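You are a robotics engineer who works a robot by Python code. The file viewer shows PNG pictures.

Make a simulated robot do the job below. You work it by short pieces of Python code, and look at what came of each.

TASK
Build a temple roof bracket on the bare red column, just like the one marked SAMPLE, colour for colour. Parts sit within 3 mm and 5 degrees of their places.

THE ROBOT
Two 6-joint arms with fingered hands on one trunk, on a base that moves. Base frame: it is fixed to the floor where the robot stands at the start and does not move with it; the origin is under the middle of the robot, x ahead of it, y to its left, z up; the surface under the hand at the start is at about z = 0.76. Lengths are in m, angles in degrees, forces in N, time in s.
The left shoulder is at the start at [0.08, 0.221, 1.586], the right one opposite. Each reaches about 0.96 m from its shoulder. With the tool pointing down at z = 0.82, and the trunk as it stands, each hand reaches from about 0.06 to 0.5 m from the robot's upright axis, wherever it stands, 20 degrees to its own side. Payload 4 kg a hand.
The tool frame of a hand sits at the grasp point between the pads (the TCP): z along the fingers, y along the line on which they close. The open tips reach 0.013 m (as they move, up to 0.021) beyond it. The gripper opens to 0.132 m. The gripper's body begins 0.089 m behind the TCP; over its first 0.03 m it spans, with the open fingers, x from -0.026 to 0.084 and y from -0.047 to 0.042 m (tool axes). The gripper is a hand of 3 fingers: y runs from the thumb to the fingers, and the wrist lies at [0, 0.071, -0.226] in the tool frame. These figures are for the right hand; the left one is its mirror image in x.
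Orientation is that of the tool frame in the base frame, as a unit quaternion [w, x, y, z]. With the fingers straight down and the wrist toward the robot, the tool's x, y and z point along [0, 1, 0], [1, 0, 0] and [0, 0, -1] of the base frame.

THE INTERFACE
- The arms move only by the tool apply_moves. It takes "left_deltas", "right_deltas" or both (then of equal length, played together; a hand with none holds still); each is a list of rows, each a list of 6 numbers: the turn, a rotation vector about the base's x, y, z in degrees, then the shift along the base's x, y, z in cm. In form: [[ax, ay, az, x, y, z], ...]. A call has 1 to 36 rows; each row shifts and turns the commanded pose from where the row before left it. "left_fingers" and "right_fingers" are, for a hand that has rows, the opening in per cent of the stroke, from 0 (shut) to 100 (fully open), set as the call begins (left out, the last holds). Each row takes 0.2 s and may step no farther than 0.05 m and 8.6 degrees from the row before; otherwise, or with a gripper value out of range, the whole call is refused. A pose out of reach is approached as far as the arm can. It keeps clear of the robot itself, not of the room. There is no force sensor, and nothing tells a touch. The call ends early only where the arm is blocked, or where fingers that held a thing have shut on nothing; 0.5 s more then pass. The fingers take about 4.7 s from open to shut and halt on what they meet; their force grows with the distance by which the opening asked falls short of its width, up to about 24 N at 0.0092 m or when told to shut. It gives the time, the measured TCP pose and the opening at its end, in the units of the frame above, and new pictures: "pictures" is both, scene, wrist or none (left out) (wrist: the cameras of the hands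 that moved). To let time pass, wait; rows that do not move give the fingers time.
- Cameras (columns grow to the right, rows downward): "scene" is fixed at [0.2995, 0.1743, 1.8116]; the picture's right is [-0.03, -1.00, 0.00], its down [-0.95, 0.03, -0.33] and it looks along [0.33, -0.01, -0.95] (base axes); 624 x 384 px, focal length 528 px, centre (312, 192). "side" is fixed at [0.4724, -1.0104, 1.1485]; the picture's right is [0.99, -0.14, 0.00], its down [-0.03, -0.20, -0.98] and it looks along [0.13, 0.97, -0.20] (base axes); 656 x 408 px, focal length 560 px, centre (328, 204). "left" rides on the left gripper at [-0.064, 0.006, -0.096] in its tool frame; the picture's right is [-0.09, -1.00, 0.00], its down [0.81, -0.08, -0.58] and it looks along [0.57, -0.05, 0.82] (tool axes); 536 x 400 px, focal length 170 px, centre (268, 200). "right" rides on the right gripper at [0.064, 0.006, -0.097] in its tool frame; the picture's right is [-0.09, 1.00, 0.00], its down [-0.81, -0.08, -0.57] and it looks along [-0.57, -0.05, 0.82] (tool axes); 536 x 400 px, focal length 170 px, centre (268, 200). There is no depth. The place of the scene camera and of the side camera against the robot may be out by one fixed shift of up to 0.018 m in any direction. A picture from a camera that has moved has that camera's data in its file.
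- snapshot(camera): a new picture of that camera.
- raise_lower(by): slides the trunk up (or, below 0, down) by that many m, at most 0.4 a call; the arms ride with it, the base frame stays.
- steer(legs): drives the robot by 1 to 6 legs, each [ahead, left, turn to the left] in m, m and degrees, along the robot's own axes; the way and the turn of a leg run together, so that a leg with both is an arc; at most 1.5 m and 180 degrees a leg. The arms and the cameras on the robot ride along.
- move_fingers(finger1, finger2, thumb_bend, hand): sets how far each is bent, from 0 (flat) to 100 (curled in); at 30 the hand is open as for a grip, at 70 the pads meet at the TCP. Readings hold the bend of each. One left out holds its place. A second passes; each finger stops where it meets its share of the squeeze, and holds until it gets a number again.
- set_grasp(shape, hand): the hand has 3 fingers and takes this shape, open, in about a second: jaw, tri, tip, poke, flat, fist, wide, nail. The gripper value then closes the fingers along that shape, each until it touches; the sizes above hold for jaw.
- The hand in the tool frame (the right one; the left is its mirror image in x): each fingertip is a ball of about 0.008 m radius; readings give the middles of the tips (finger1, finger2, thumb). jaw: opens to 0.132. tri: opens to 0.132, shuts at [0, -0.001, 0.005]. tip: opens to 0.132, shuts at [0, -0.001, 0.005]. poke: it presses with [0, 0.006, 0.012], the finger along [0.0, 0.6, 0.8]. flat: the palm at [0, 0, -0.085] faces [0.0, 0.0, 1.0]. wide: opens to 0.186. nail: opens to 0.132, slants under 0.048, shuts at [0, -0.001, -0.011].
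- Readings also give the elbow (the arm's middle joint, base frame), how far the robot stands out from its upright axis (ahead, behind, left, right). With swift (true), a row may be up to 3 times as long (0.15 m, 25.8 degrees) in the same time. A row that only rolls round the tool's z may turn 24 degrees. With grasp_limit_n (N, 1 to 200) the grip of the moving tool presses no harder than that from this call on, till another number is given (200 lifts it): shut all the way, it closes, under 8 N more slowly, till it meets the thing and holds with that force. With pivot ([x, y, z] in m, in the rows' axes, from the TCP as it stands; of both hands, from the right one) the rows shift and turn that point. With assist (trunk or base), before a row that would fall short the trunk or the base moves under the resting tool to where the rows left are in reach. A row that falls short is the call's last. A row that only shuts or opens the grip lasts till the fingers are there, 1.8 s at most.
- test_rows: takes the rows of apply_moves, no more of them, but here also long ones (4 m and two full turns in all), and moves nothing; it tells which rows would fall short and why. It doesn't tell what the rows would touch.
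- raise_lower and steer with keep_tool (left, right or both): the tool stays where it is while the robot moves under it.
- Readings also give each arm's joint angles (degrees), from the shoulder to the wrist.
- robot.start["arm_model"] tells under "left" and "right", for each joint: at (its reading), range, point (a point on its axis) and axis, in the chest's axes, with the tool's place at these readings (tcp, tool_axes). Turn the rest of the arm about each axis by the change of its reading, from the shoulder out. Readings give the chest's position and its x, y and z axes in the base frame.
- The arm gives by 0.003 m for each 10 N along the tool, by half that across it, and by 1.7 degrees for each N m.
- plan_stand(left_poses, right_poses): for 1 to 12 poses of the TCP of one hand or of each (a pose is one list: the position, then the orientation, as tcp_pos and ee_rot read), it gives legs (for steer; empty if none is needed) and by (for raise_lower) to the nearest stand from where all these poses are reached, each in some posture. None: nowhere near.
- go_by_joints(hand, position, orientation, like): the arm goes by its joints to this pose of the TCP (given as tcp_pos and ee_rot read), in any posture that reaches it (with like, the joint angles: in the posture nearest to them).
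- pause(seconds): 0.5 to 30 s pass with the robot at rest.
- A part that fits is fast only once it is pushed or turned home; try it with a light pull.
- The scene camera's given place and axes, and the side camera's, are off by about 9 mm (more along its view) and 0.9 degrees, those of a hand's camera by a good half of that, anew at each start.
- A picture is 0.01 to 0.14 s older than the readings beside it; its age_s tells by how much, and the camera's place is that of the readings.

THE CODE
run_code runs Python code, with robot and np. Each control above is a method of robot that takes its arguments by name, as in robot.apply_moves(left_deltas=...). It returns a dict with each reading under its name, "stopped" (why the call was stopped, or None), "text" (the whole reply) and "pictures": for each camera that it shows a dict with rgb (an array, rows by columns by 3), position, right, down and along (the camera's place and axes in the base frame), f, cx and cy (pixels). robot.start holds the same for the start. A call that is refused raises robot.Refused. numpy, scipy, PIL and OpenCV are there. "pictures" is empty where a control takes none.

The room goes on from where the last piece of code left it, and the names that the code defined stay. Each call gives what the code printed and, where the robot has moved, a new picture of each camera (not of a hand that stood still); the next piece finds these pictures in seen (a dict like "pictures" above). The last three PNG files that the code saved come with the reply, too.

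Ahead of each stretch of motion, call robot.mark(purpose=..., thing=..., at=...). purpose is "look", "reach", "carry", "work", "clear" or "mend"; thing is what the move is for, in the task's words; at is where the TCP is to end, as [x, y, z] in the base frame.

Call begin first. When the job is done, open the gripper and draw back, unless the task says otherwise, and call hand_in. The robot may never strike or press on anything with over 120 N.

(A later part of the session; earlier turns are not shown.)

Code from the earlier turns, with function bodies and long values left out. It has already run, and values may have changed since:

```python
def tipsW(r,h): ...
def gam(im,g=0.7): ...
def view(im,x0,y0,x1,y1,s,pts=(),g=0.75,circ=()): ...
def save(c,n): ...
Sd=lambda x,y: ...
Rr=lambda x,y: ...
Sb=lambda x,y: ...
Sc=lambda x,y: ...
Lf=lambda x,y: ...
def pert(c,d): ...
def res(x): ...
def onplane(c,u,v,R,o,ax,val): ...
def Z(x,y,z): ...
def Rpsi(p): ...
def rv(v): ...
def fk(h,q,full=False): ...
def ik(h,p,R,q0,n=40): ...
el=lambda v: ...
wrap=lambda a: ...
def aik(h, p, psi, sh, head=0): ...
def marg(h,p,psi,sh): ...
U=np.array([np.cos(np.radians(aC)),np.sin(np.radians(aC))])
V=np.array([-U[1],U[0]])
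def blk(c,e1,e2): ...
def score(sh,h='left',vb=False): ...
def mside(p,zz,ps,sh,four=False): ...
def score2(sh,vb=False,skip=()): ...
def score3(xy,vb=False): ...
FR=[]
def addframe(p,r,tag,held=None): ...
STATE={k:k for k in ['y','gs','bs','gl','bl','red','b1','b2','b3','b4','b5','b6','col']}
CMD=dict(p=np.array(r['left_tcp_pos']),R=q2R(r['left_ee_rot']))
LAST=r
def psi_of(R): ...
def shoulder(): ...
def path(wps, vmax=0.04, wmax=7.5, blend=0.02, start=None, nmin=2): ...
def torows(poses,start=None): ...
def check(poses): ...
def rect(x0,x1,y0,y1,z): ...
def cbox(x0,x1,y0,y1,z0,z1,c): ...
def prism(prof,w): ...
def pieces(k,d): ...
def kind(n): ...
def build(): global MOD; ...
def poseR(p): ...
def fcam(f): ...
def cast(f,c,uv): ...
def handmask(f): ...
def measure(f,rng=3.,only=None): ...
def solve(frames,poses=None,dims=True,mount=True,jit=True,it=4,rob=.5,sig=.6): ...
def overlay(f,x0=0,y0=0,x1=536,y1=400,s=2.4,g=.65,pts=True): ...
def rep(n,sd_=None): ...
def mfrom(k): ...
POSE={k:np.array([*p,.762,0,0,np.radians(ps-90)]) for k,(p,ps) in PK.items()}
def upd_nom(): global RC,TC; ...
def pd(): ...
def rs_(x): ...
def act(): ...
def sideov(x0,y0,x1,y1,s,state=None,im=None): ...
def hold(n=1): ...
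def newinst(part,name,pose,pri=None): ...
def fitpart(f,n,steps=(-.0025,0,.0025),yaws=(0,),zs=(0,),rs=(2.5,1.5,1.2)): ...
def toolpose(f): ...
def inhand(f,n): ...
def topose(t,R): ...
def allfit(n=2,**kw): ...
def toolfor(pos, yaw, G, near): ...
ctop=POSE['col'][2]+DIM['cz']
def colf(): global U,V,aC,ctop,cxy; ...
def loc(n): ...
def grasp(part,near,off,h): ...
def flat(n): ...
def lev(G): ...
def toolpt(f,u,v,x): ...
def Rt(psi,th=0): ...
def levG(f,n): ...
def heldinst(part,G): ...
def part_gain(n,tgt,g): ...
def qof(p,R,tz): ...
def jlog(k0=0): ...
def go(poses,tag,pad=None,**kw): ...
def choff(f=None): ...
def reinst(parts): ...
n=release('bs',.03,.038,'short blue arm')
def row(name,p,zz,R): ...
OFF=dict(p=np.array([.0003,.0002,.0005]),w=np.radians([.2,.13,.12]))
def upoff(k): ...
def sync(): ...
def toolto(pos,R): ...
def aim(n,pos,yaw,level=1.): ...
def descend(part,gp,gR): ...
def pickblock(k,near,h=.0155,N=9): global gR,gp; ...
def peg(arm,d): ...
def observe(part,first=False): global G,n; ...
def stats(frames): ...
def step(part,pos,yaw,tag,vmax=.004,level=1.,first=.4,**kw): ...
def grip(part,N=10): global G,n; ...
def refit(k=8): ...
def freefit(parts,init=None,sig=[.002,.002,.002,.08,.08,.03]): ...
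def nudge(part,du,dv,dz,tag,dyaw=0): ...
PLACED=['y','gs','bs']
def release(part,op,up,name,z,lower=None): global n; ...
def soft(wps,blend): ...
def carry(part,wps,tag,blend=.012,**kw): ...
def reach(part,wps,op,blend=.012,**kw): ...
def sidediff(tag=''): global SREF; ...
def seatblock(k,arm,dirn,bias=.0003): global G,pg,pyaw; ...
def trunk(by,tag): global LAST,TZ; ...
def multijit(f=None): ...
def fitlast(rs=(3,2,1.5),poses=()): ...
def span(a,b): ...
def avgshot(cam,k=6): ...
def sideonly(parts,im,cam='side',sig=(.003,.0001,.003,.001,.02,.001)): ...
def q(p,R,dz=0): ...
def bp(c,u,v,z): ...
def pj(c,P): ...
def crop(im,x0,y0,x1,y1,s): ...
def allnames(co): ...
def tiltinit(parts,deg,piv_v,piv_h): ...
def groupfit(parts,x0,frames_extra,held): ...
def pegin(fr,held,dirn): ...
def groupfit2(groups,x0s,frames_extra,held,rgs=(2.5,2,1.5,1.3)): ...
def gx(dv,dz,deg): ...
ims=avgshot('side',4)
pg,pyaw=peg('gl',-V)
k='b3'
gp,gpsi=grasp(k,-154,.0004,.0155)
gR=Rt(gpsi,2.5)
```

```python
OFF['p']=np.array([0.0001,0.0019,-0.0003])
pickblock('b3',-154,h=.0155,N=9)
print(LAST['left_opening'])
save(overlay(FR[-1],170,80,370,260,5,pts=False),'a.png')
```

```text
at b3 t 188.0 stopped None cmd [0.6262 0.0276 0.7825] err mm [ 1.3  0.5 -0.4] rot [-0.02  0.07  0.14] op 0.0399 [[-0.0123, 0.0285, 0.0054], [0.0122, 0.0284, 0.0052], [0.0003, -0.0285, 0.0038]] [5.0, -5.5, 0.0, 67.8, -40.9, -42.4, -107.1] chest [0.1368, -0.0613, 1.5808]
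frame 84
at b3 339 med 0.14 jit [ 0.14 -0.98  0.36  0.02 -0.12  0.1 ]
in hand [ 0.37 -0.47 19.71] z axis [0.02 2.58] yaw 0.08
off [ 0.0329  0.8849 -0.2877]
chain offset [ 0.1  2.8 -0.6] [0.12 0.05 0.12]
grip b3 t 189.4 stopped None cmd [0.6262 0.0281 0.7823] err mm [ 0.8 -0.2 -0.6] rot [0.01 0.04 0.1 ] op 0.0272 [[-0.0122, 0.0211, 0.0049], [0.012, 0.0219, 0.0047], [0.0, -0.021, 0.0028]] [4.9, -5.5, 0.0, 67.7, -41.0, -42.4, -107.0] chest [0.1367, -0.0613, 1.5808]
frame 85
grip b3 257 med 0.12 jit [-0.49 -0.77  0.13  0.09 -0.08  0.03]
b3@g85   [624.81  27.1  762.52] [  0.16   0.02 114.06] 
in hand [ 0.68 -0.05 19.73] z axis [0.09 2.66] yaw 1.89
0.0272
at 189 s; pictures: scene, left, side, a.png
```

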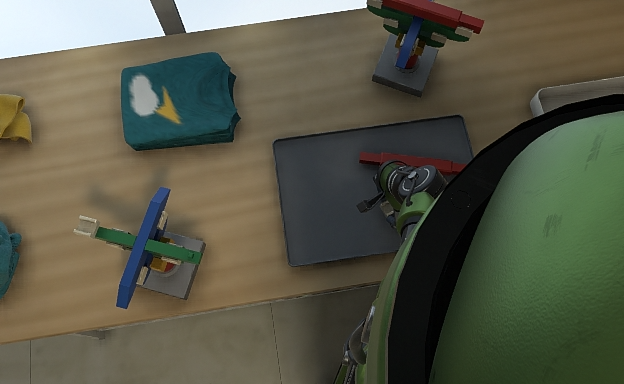

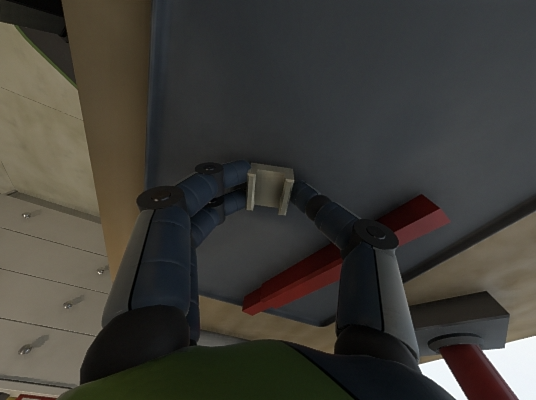

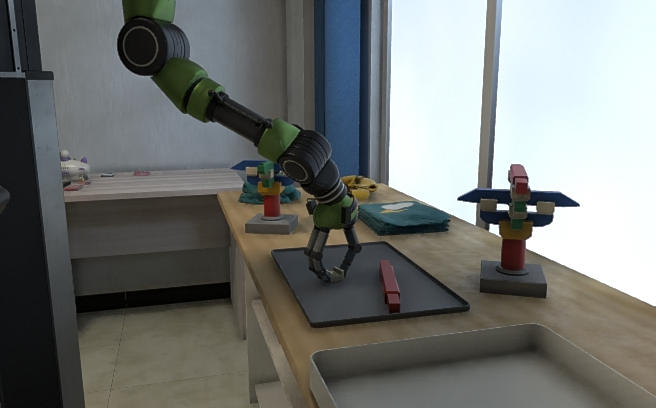

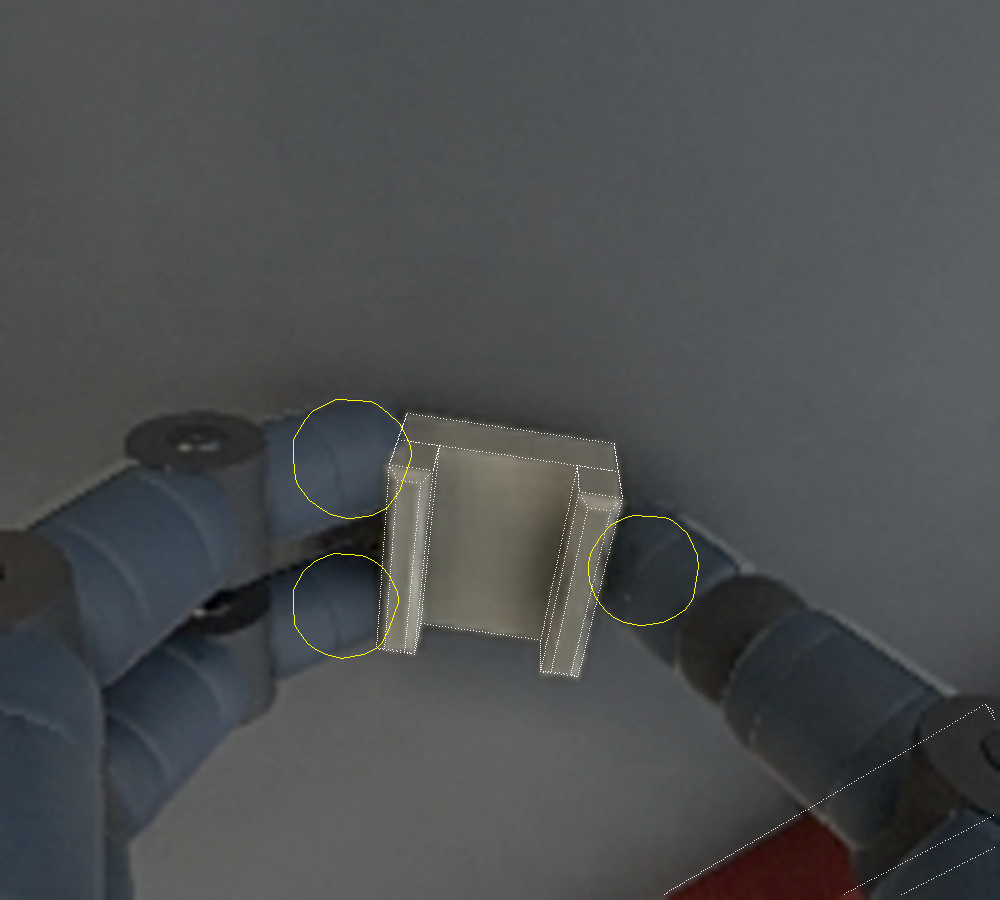

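```python
s=allfit(1);G=inhand(FR[-1],n)
OFF['p']=np.array([0.0007,0.0023,0.0]);OFF['w']=np.radians([.15,.25,.05]);sync();p0,R0=CMD['p'].copy(),CMD['R'].copy()
pg,pyaw=peg('gl',-V)
tp,tR=toolfor(pg+np.r_[-.0006*V,.0125],pyaw,levG(FR[-1],n),-17)
print(tp,psi_of(tR))
wps=[(p0+[0,0,.035],R0),((0.60,0.2,0.925),Rt(-95,2.5)),((0.532,0.345,0.984),Rt(-36,2.5)),(tp,tR)]
for p_,R_ in soft(wps,.018)[-8:]: print(np.round(p_,3),round(psi_of(R_)),q(p_,R_))
robot.mark(purpose="carry",thing="cream block",at=[float(v) for v in tp-[0,0,.0125]])
carry('b3',wps,'hover b3 on gl',blend=.018)
print(LAST['left_opening'],(pg[:2]-cxy)@U*1e3,(pg[:2]-cxy)@V*1e3,(pg[2]-ctop)*1e3)
save(overlay(FR[-1],150,110,390,330,4.2,pts=False),'a.png')
save(sideov(225,130,325,200,11,im=avgshot('side',3)),'b.png')
```

```text
in hand [ 0.65 -0.05 19.68] z axis [0.1  2.67] yaw 1.88
[0.5008 0.3878 0.9738] -14.46425701539295
[0.536 0.336 0.98 ] -40 (np.float64(0.506), array([  60.,   -6.,    0.,  103.,  -37., -105.,  -81.]))
[0.526 0.353 0.984] -32 (np.float64(0.51), array([  64.,   -5.,    0.,  102.,  -37., -108.,  -79.]))
[0.516 0.367 0.984] -25 (np.float64(0.516), array([  67.,   -4.,    0.,  101.,  -36., -110.,  -75.]))
[0.506 0.38  0.984] -18 (np.float64(0.521), array([  70.,   -2.,    0.,  100.,  -36., -112.,  -72.]))
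[0.501 0.388 0.984] -14 (np.float64(0.525), array([  72.,   -2.,    0.,   99.,  -35., -114.,  -70.]))
[0.501 0.388 0.977] -14 (np.float64(0.529), array([  72.,   -2.,    0.,   98.,  -35., -113.,  -70.]))
[0.501 0.388 0.975] -14 (np.float64(0.531), array([  72.,   -2.,    0.,   97.,  -35., -112.,  -69.]))
[0.501 0.388 0.974] -14 (np.float64(0.532), array([  72.,   -2.,    0.,   97.,  -35., -112.,  -69.]))
hover b3 on gl t 195.1 stopped None cmd [0.5008 0.3878 0.9738] err mm [ 0.7  0.7 -0.6] rot [0.26 0.28 0.09] op 0.0273 [[-0.0127, 0.02, 0.0042], [0.0118, 0.0208, 0.0058], [-0.0002, -0.0223, 0.0037]] [72.1, -1.6, 0.0, 97.4, -35.1, -112.1, -69.5] chest [0.1366, -0.0603, 1.5806]
frame 86
hover b3 on gl 293 med 0.17 jit [ 0.66 -0.69  0.07  0.03 -0.02  0.07]
{'bs@p82': (5, 0.23), 'gl@p82': (91, 0.17), 'bl@p82': (82, 0.13), 'b1@p82': (8, 1.13), 'b2@p82': (34, 0.27), 'b6@p82': (15, 0.27), 'col': (57, 0.13)}
in hand [ 0.48 -0.87 19.69] z axis [0.44 2.45] yaw 1.71
b3@h86 u,v,h mm [ -0.56 -89.99 100.05] tilt about u,v [-0.31  0.1 ] yaw 0.95
chain offset [ 0.2  3.1 -0.7] [-0.02  0.12  0.1 ]
0.0273 1.0575437738355011 -89.90975217943134 88.28571044381539
at 195 s; pictures: scene, left, side, a.png, b.png
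```

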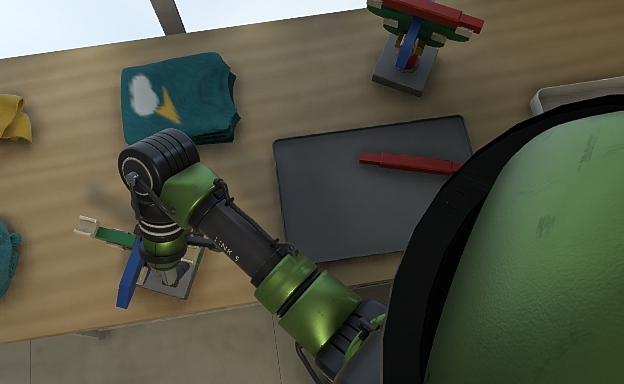

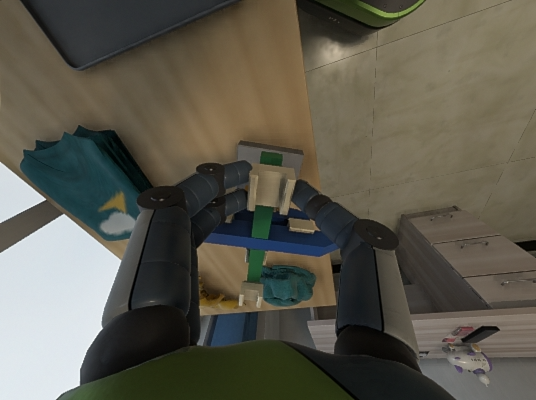

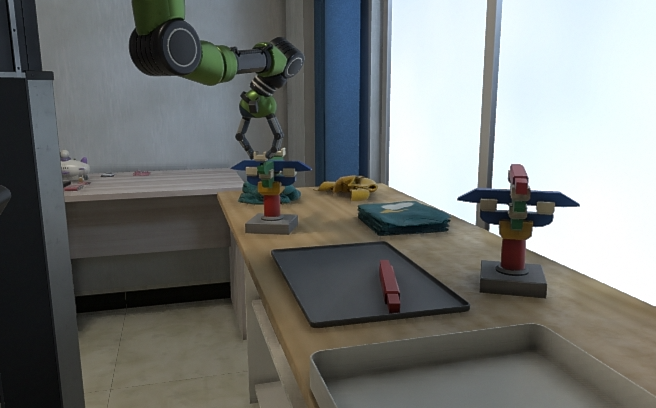

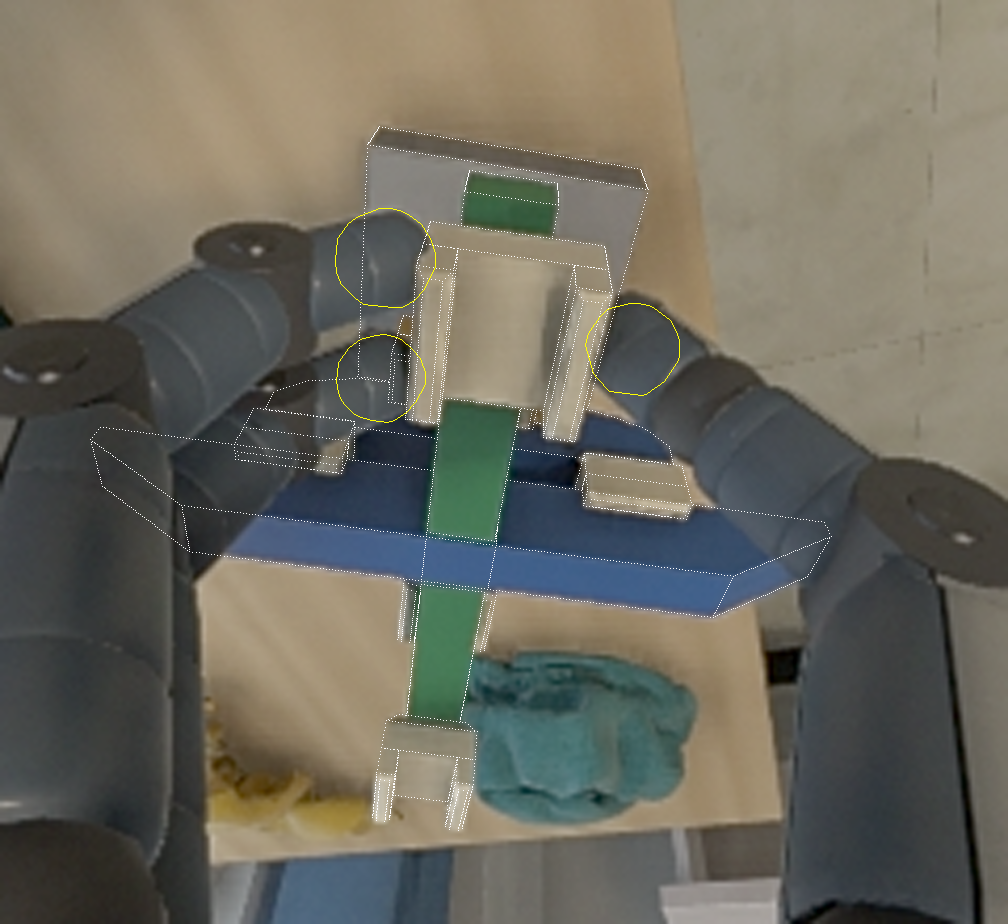

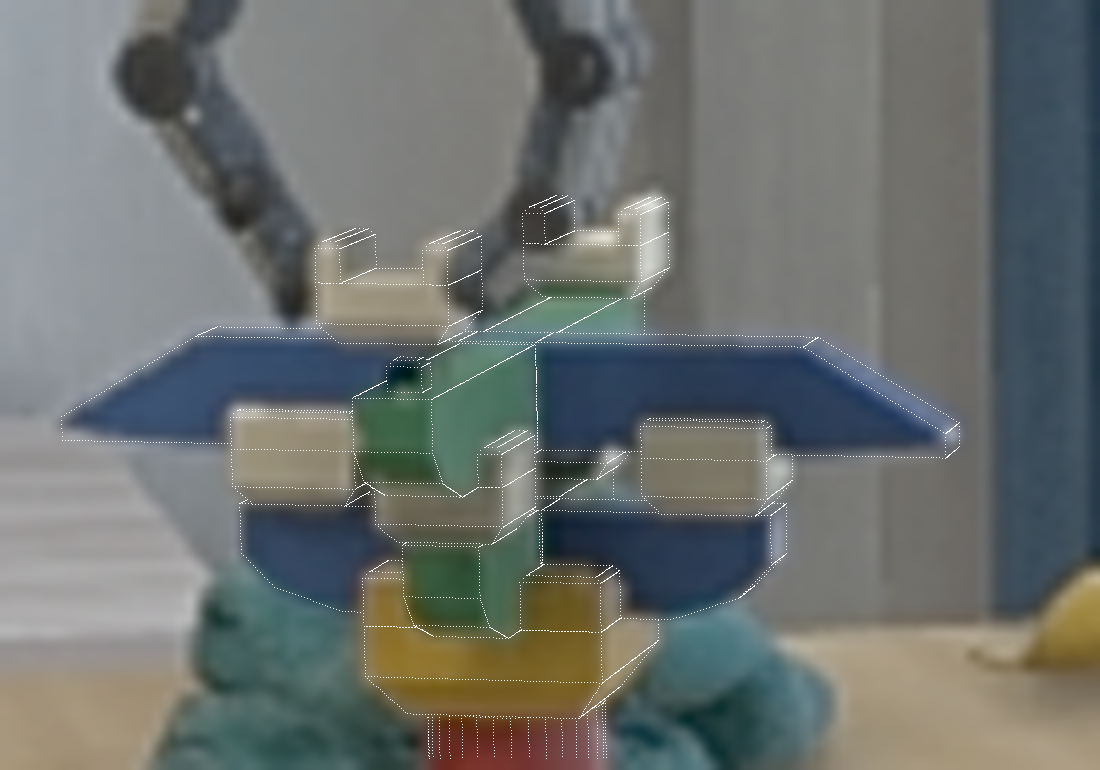

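```python
s=allfit(1)
for k in ('gl','bl','b2'): loc(STATE[k])
observe('b3');upoff(.7);pg,pyaw=peg('gl',-V)
print((pg[:2]-cxy)@U*1e3,(pg[:2]-cxy)@V*1e3,(pg[2]-ctop)*1e3)
d=step('b3',pg+np.r_[-.0007*V,.0085],pyaw,'b3 near',level=0,first=.2,vmax=.003)
save(overlay(FR[-1],190,120,350,280,6,pts=False),'a.png')
save(sideov(225,130,325,200,11,im=avgshot('side',3)),'b.png')
```

```text
gl@p82 u,v,h mm [ 0.03  0.32 62.69] tilt about u,v [-0.06 -0.02] yaw 0.85
bl@p82 u,v,h mm [-0.34 -0.01 62.88] tilt about u,v [-0.03 -0.04] yaw 0.82
b2@p82 u,v,h mm [-0.85 90.85 88.69] tilt about u,v [0. 0.] yaw 0.11
hover b3 on gl 298 med 0.15 jit [ 0.3  -0.71 -0.02  0.02  0.03  0.02]
{'bs@p82': (5, 0.19), 'gl@p82': (94, 0.12), 'bl@p82': (81, 0.13), 'b1@p82': (8, 1.11), 'b2@p82': (37, 0.22), 'b6@p82': (15, 0.2), 'col': (57, 0.12)}
in hand [ 0.46 -1.   19.79] z axis [0.74 2.41] yaw 1.49
b3@h86 u,v,h mm [ -0.42 -90.02 100.06] tilt about u,v [-0.61  0.05] yaw 1.22
chain offset [ 0.5  3.1 -0.6] [-0.02  0.13  0.17]
1.3686129512045935 -89.78127157706152 88.51660295777552
b3 near t 196.2 stopped None cmd [0.5021 0.3876 0.9701] err mm [ 1.  -0.5 -0.9] rot [ 0.1   0.13 -0.07] op 0.0267 [[-0.0122, 0.0197, 0.005], [0.0118, 0.0208, 0.0058], [-0.0002, -0.0223, 0.0037]] [71.6, -1.6, 0.0, 96.9, -35.1, -111.7, -69.2] chest [0.1366, -0.0603, 1.5806]
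frame 87
b3 near 306 med 0.13 jit [ 0.1   0.15  0.68 -0.08 -0.03 -0.04]
{'bs@p82': (6, 0.09), 'gl@p82': (90, 0.11), 'bl@p82': (84, 0.11), 'b1@p82': (6, 1.14), 'b2@p82': (41, 0.16), 'b6@p82': (13, 0.24), 'col': (65, 0.13)}
in hand [ 0.4  -0.96 19.74] z axis [0.94 2.43] yaw 1.15
b3@h87 u,v,h mm [  2.32 -90.61  97.27] tilt about u,v [-0.7   0.18] yaw 1.02
chain offset [ 1.3  2.6 -0.4] [ 0.13  0.22 -0.02]
>> off target u,v,z [ 0.95 -0.13  0.26]
at 196 s; pictures: scene, side, a.png, b.png
```

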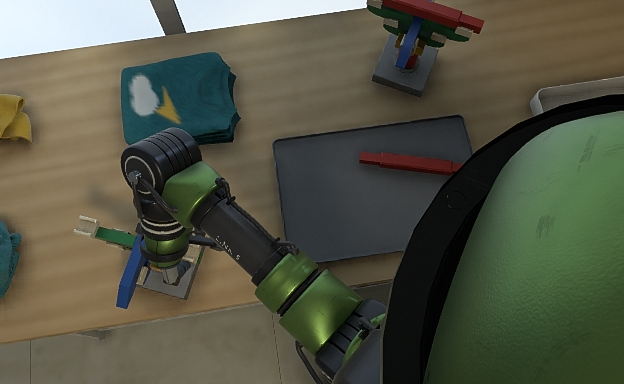

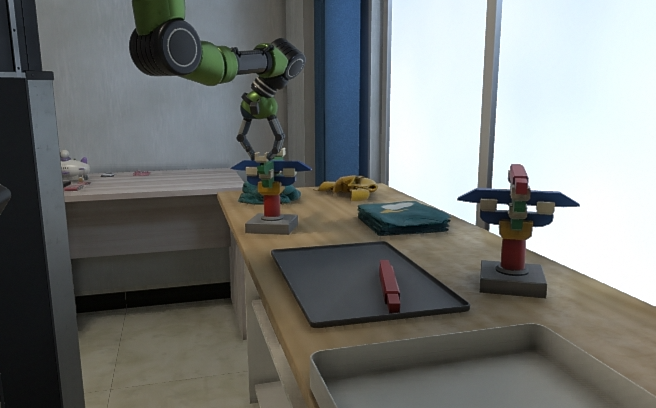

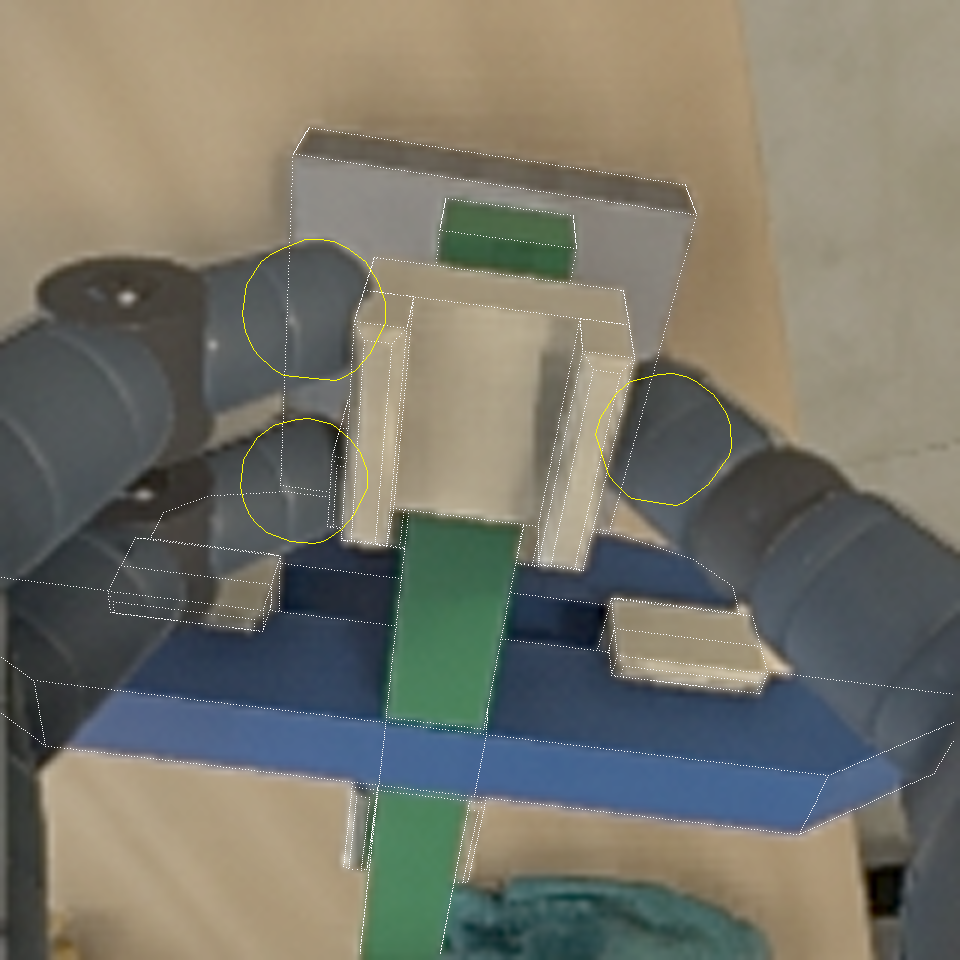

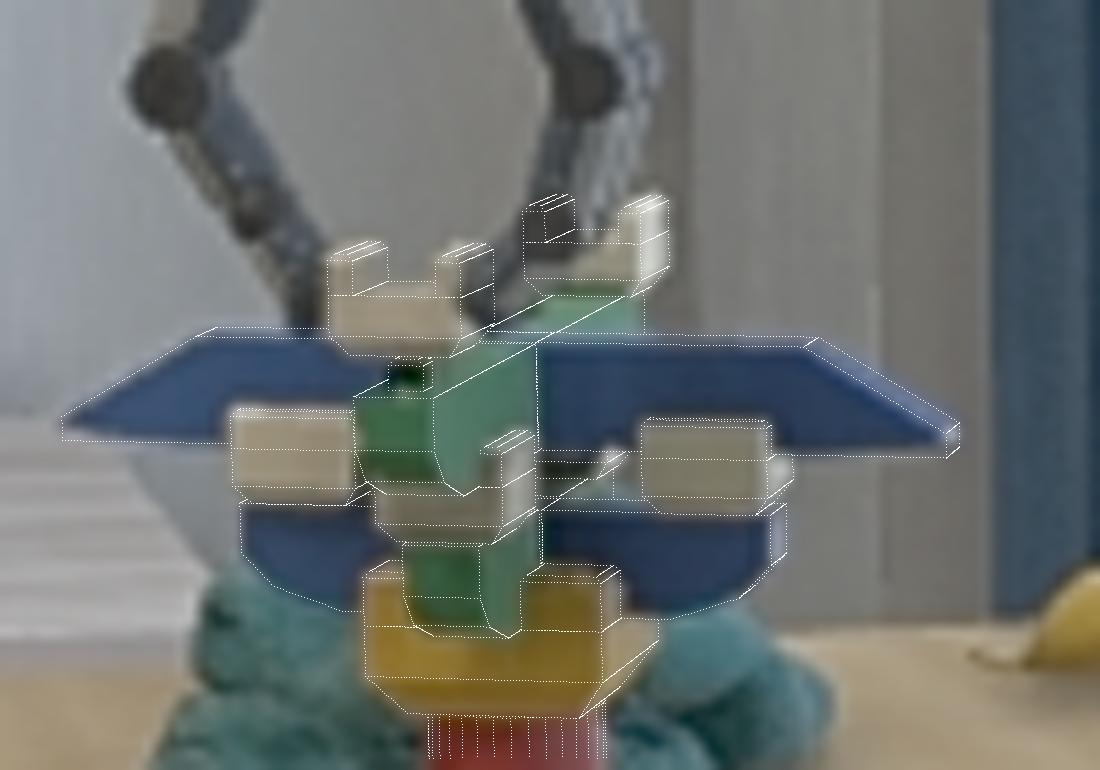

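```python
sync();pA=CMD['p']+np.r_[-.0007*U,-.0006]
go([(pA,CMD['R']),(pA-[0,0,.0018],CMD['R']),(pA-[0,0,.0036],CMD['R'])],'b3 on');observe('b3');upoff(.6)
d=POSE[n][:3]-pg;print('>>',np.round(np.array([d[:2]@U,d[:2]@V,d[2]])*1e3,2))
save(overlay(FR[-1],190,120,350,280,6,pts=False),'a.png')
save(sideov(225,130,325,200,11,im=avgshot('side',3)),'b.png')
```

```text
b3 on t 197.5 stopped None cmd [0.5022 0.3875 0.9661] err mm [0.9 0.3 0.4] rot [-0.01  0.06  0.06] op 0.0267 [[-0.0122, 0.0197, 0.005], [0.0118, 0.0208, 0.0058], [-0.0002, -0.0223, 0.0037]] [71.7, -1.7, 0.0, 96.3, -34.9, -111.0, -68.8] chest [0.1365, -0.0604, 1.5806]
frame 88
b3 on 309 med 0.14 jit [0.48 1.05 1.01 0.13 0.07 0.05]
{'bs@p82': (7, 0.16), 'gl@p82': (92, 0.15), 'bl@p82': (87, 0.13), 'b1@p82': (6, 1.19), 'b2@p82': (40, 0.28), 'b6@p82': (13, 0.29), 'col': (63, 0.12)}
in hand [ 0.33 -0.84 19.34] z axis [0.84 2.44] yaw 0.96
b3@h88 u,v,h mm [  1.65 -90.35  93.54] tilt about u,v [-0.82  0.19] yaw 1.21
chain offset [ 1.4  3.  -0.3] [-0.08  0.27 -0.03]
>> [ 0.28 -0.57  5.02]
at 197 s; pictures: scene, left, side, a.png, b.png
```

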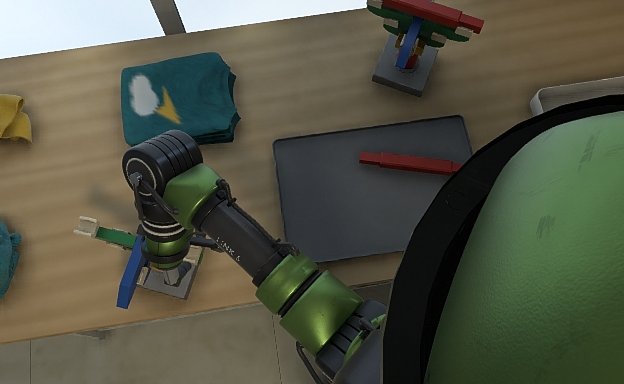

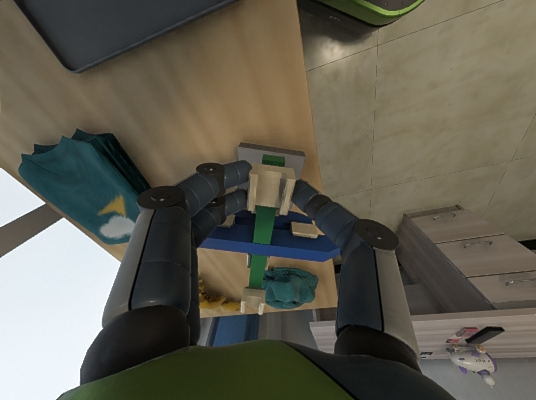

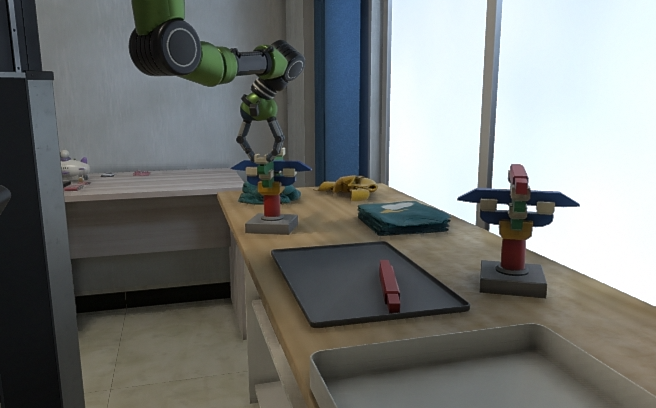

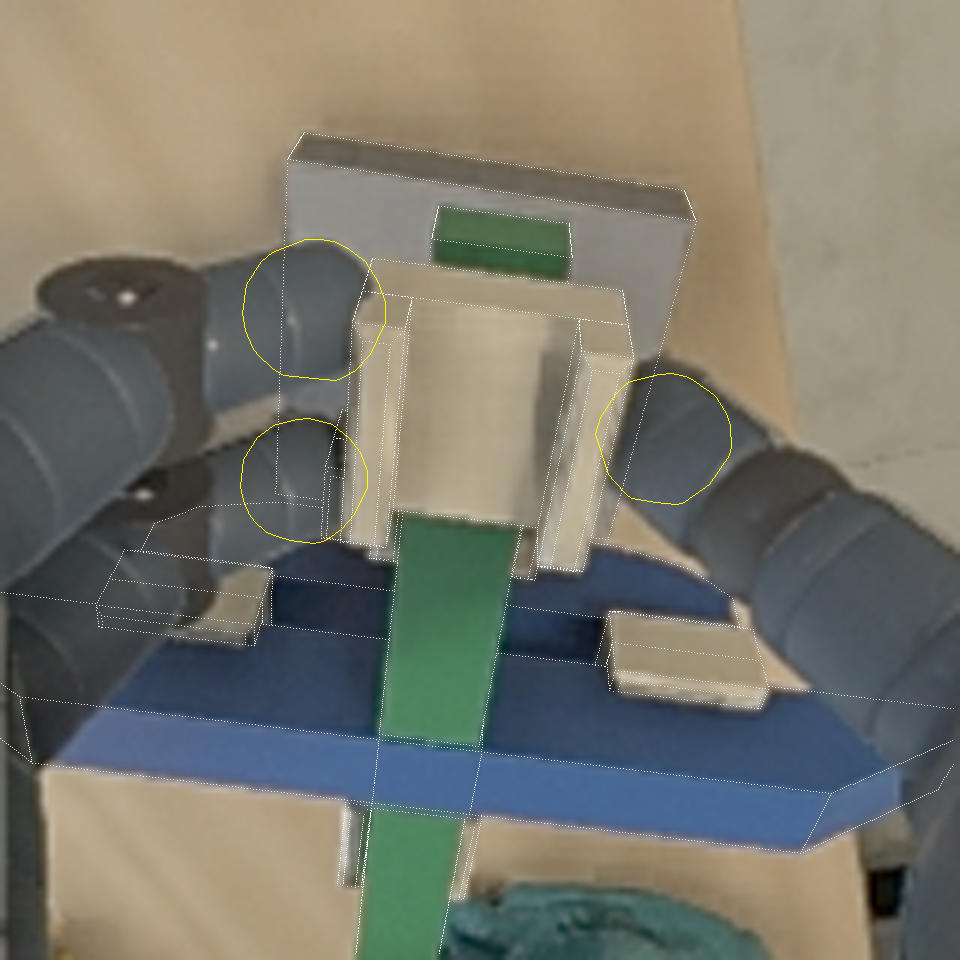

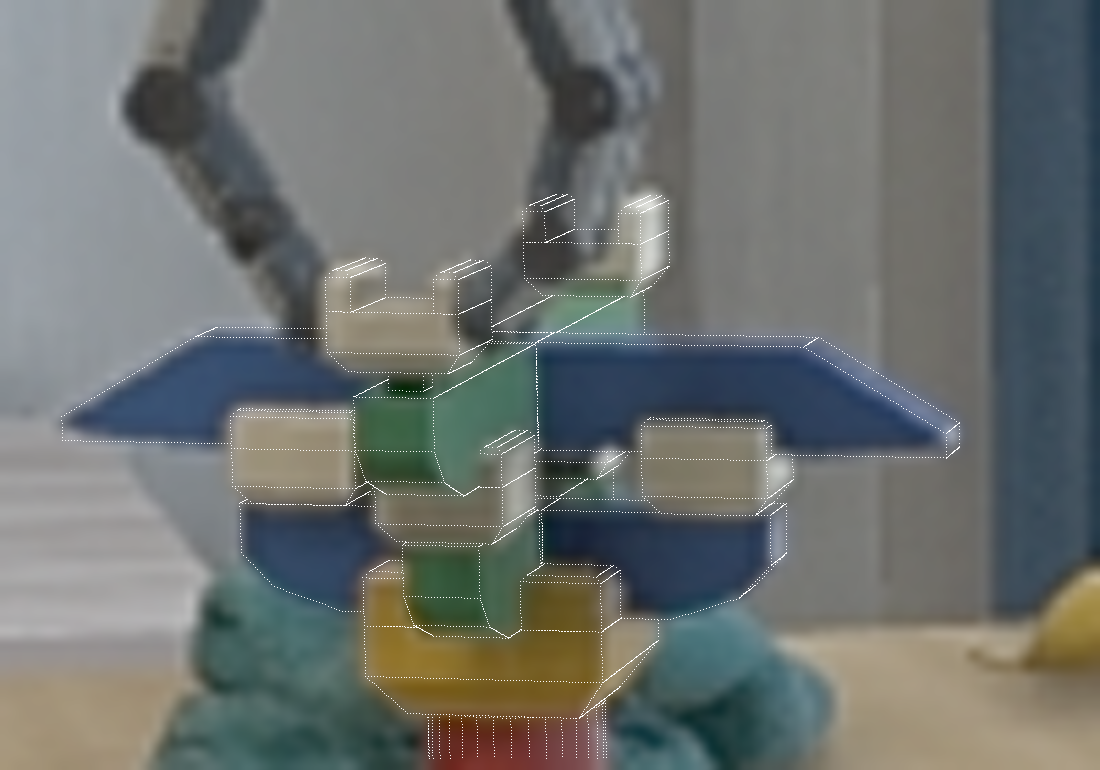

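```python
sync();pA=CMD['p']+np.r_[-.0001*V,-.0015]
go([(pA,CMD['R']),(pA+np.r_[-.0001*V,-.0015],CMD['R'])],'b3 seat');observe('b3')
d=POSE[n][:3]-pg;print('>>',np.round(np.array([d[:2]@U,d[:2]@V,d[2]])*1e3,2))
save(overlay(FR[-1],190,120,350,330,4.8,pts=False),'a.png')
save(sideov(225,130,325,200,11,im=avgshot('side',3)),'b.png')
```

```text
b3 seat t 198.3 stopped None cmd [0.5022 0.3875 0.9632] err mm [-0.3 -0.  -0.9] rot [0.1  0.02 0.09] op 0.0271 [[-0.0122, 0.0197, 0.005], [0.0118, 0.0208, 0.0058], [-0.0002, -0.0223, 0.0037]] [71.6, -1.8, 0.0, 95.9, -34.8, -110.6, -68.4] chest [0.1366, -0.0602, 1.5806]
frame 89
b3 seat 318 med 0.13 jit [-0.02 -0.23  0.97  0.15 -0.01  0.01]
{'bs@p82': (9, 0.13), 'gl@p82': (88, 0.18), 'bl@p82': (91, 0.11), 'b1@p82': (7, 1.27), 'b2@p82': (36, 0.17), 'b4@p82': (3, 1.11), 'b5@p82': (4, 0.26), 'b6@p82': (15, 0.25), 'col': (64, 0.11)}
in hand [ 0.24 -0.93 18.97] z axis [0.6  2.35] yaw 0.66
b3@h89 u,v,h mm [  1.52 -91.54  90.96] tilt about u,v [-0.46  0.16] yaw 1.61
>> [ 0.16 -1.76  2.45]
at 198 s; pictures: scene, left, side, a.png, b.png
```

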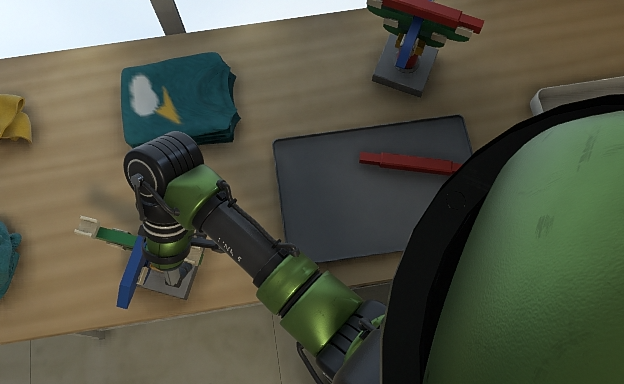

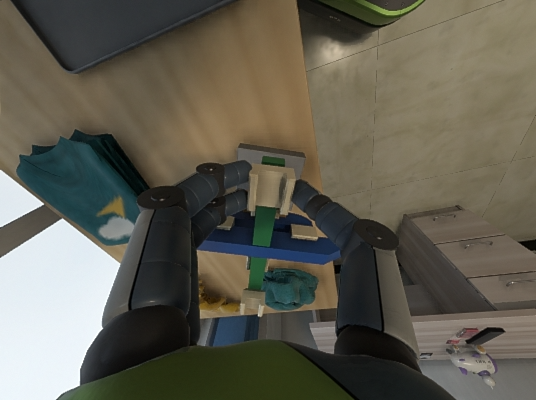

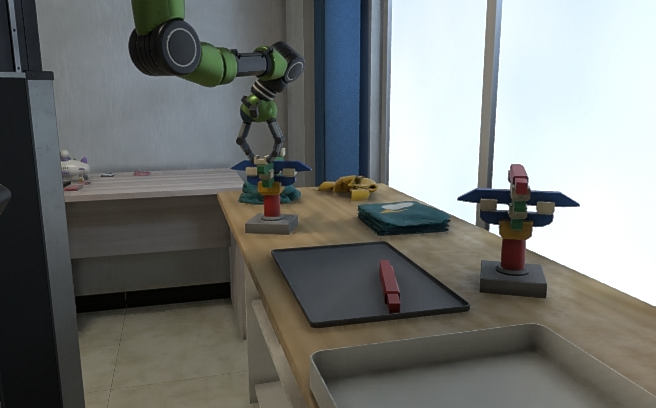

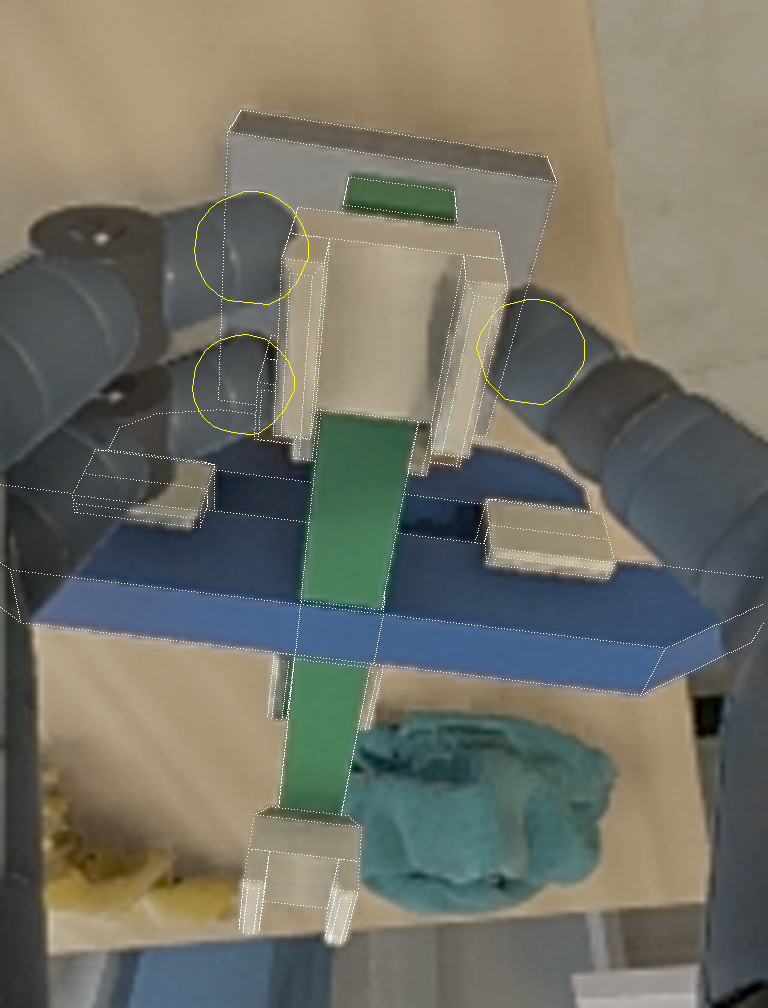

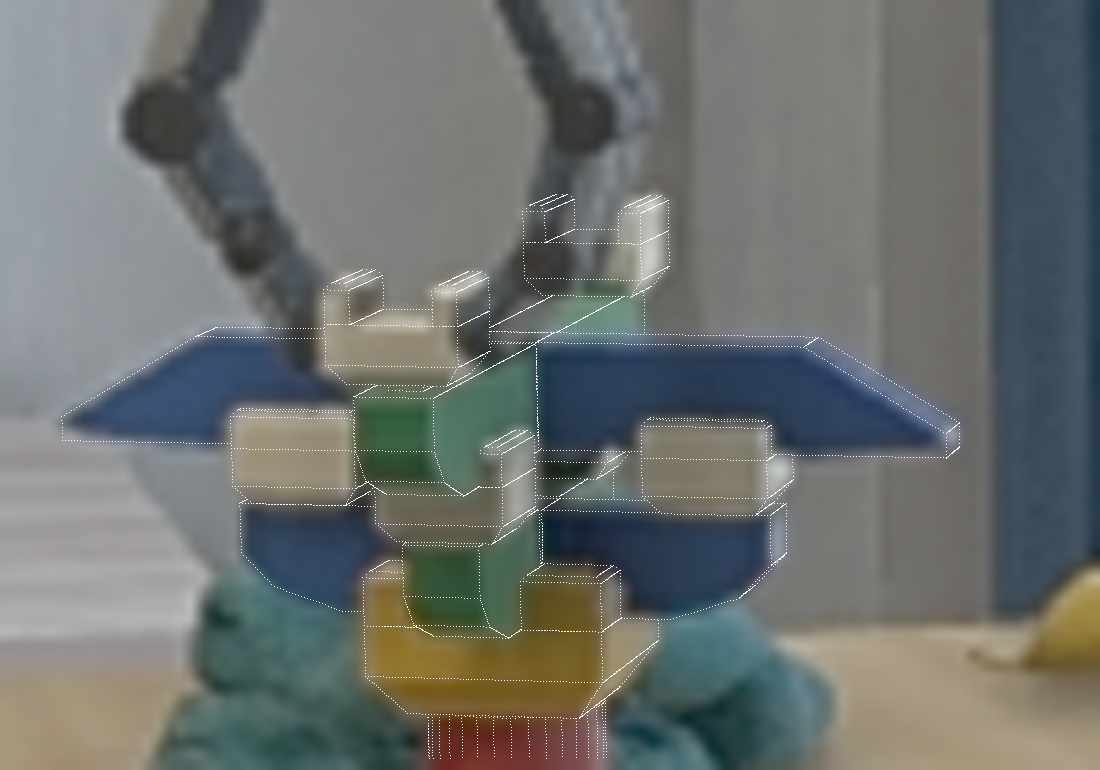

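```python
release('b3',0.04,0.021,'cream block',pg[2],lower=np.r_[.0002*V,-0.001])
print(LAST['left_joint angles'])
s=allfit(1)
for k in PLACED: loc(STATE[k])
ims=avgshot('side',4);fs=sideonly(['bl','gl','b3'],ims)
save(overlay(FR[-1],170,110,370,330,4.6,pts=False),'a.png')
save(sideov(225,130,325,200,11,im=ims),'b.png')
```

```text
seat t 199.2 stopped None cmd [0.5023 0.3877 0.9622] err mm [-0.4 -0.2  0.1] rot [0.1  0.02 0.09] op 0.0274 [[-0.0122, 0.0197, 0.005], [0.012, 0.0203, 0.0044], [-0.0002, -0.0223, 0.0037]] [71.6, -1.8, 0.0, 95.9, -34.8, -110.6, -68.4] chest [0.1366, -0.0603, 1.5806]
open t 200.4 stopped None cmd [0.5023 0.3877 0.9622] err mm [-0.5 -0.4  0.2] rot [0.1  0.02 0.09] op 0.0395 [[-0.0121, 0.0271, 0.005], [0.0118, 0.0266, 0.0049], [0.0002, -0.0293, 0.0039]] [71.6, -1.8, 0.0, 95.9, -34.8, -110.6, -68.4] chest [0.1365, -0.0604, 1.5806]
above b3 t 201.5 stopped None cmd [0.5023 0.3877 0.9832] err mm [-1.   0.3  2.4] rot [0.1  0.02 0.09] op 0.0395 [[-0.0121, 0.0271, 0.005], [0.0118, 0.0266, 0.0049], [0.0002, -0.0293, 0.0039]] [71.9, -1.8, 0.0, 99.3, -35.7, -113.3, -70.8] chest [0.1365, -0.0604, 1.5806]
frame 90
above b3 396 med 0.13 jit [ 1.02  0.62 -0.47 -0.01  0.08 -0.04]
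y@p90 u,v,h mm [ 0.02 -0.33  0.41] tilt about u,v [-0.06 -0.01] yaw 0.47
gs@p90 u,v,h mm [ 0.13 -0.33 23.  ] tilt about u,v [ 0.01 -0.01] yaw 0.31
bs@p90 u,v,h mm [ 0.3  -0.24 22.72] tilt about u,v [-0.   -0.01] yaw 0.5
b1@p90 u,v,h mm [-0.3  49.62 48.7 ] tilt about u,v [ 0.01 -0.02] yaw 0.17
b5@p90 u,v,h mm [  0.65 -50.77  48.88] tilt about u,v [ 0.01 -0.  ] yaw 0.16
b6@p90 u,v,h mm [-49.34  -1.35  48.88] tilt about u,v [-0.03 -0.02] yaw 0.87
b4@p90 u,v,h mm [50.87  0.05 48.64] tilt about u,v [0.01 0.01] yaw 0.7
gl@p90 u,v,h mm [ 0.17 -0.02 62.66] tilt about u,v [-0.05 -0.01] yaw 0.8
bl@p90 u,v,h mm [-0.31 -0.19 62.79] tilt about u,v [-0.03 -0.04] yaw 0.68
b2@p90 u,v,h mm [-0.6  90.77 88.64] tilt about u,v [0.   0.01] yaw 0.07
b3@p90 u,v,h mm [  1.67 -91.38  89.33] tilt about u,v [0.08 0.04] yaw 1.14
[71.9, -1.8, 0.0, 99.3, -35.7, -113.3, -70.8]
y@p90 u,v,h mm [ 0.03 -0.35  0.39] tilt about u,v [-0.06 -0.01] yaw 0.46
gs@p90 u,v,h mm [ 0.14 -0.34 22.98] tilt about u,v [ 0.01 -0.01] yaw 0.31
bs@p90 u,v,h mm [ 0.32 -0.26 22.7 ] tilt about u,v [-0.   -0.01] yaw 0.49
b1@p90 u,v,h mm [-0.28 49.61 48.68] tilt about u,v [ 0.01 -0.02] yaw 0.17
b5@p90 u,v,h mm [  0.55 -50.79  48.87] tilt about u,v [ 0.01 -0.  ] yaw 0.19
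b6@p90 u,v,h mm [-49.29  -1.38  48.85] tilt about u,v [-0.03 -0.02] yaw 0.88
b4@p90 u,v,h mm [50.88  0.03 48.62] tilt about u,v [0.01 0.01] yaw 0.69
gl@p90 u,v,h mm [ 0.19 -0.01 62.64] tilt about u,v [-0.05 -0.01] yaw 0.8
bl@p90 u,v,h mm [-0.27 -0.25 62.75] tilt about u,v [-0.03 -0.04] yaw 0.68
b2@p90 u,v,h mm [-0.57 90.72 88.59] tilt about u,v [0.   0.01] yaw 0.06
b3@p90 u,v,h mm [  1.71 -91.16  88.75] tilt about u,v [0.01 0.  ] yaw 1.01
bl minus model u,v,z [ 0.51  0.16 -0.01] [-0.   -0.17  0.  ] 16 [0. 0. 0. 0. 0. 0.]
gl minus model u,v,z [-0.86 -0.26 -0.52] [ 0.   -0.07  0.  ] 10 [0. 0. 0. 0. 0. 0.]
b3 minus model u,v,z [-0.99 -0.3   0.43] [-0.    0.01 -0.  ] 8 [0. 0. 0. 0. 0. 0.]
at 201 s; pictures: scene, left, side, a.png, b.png
```

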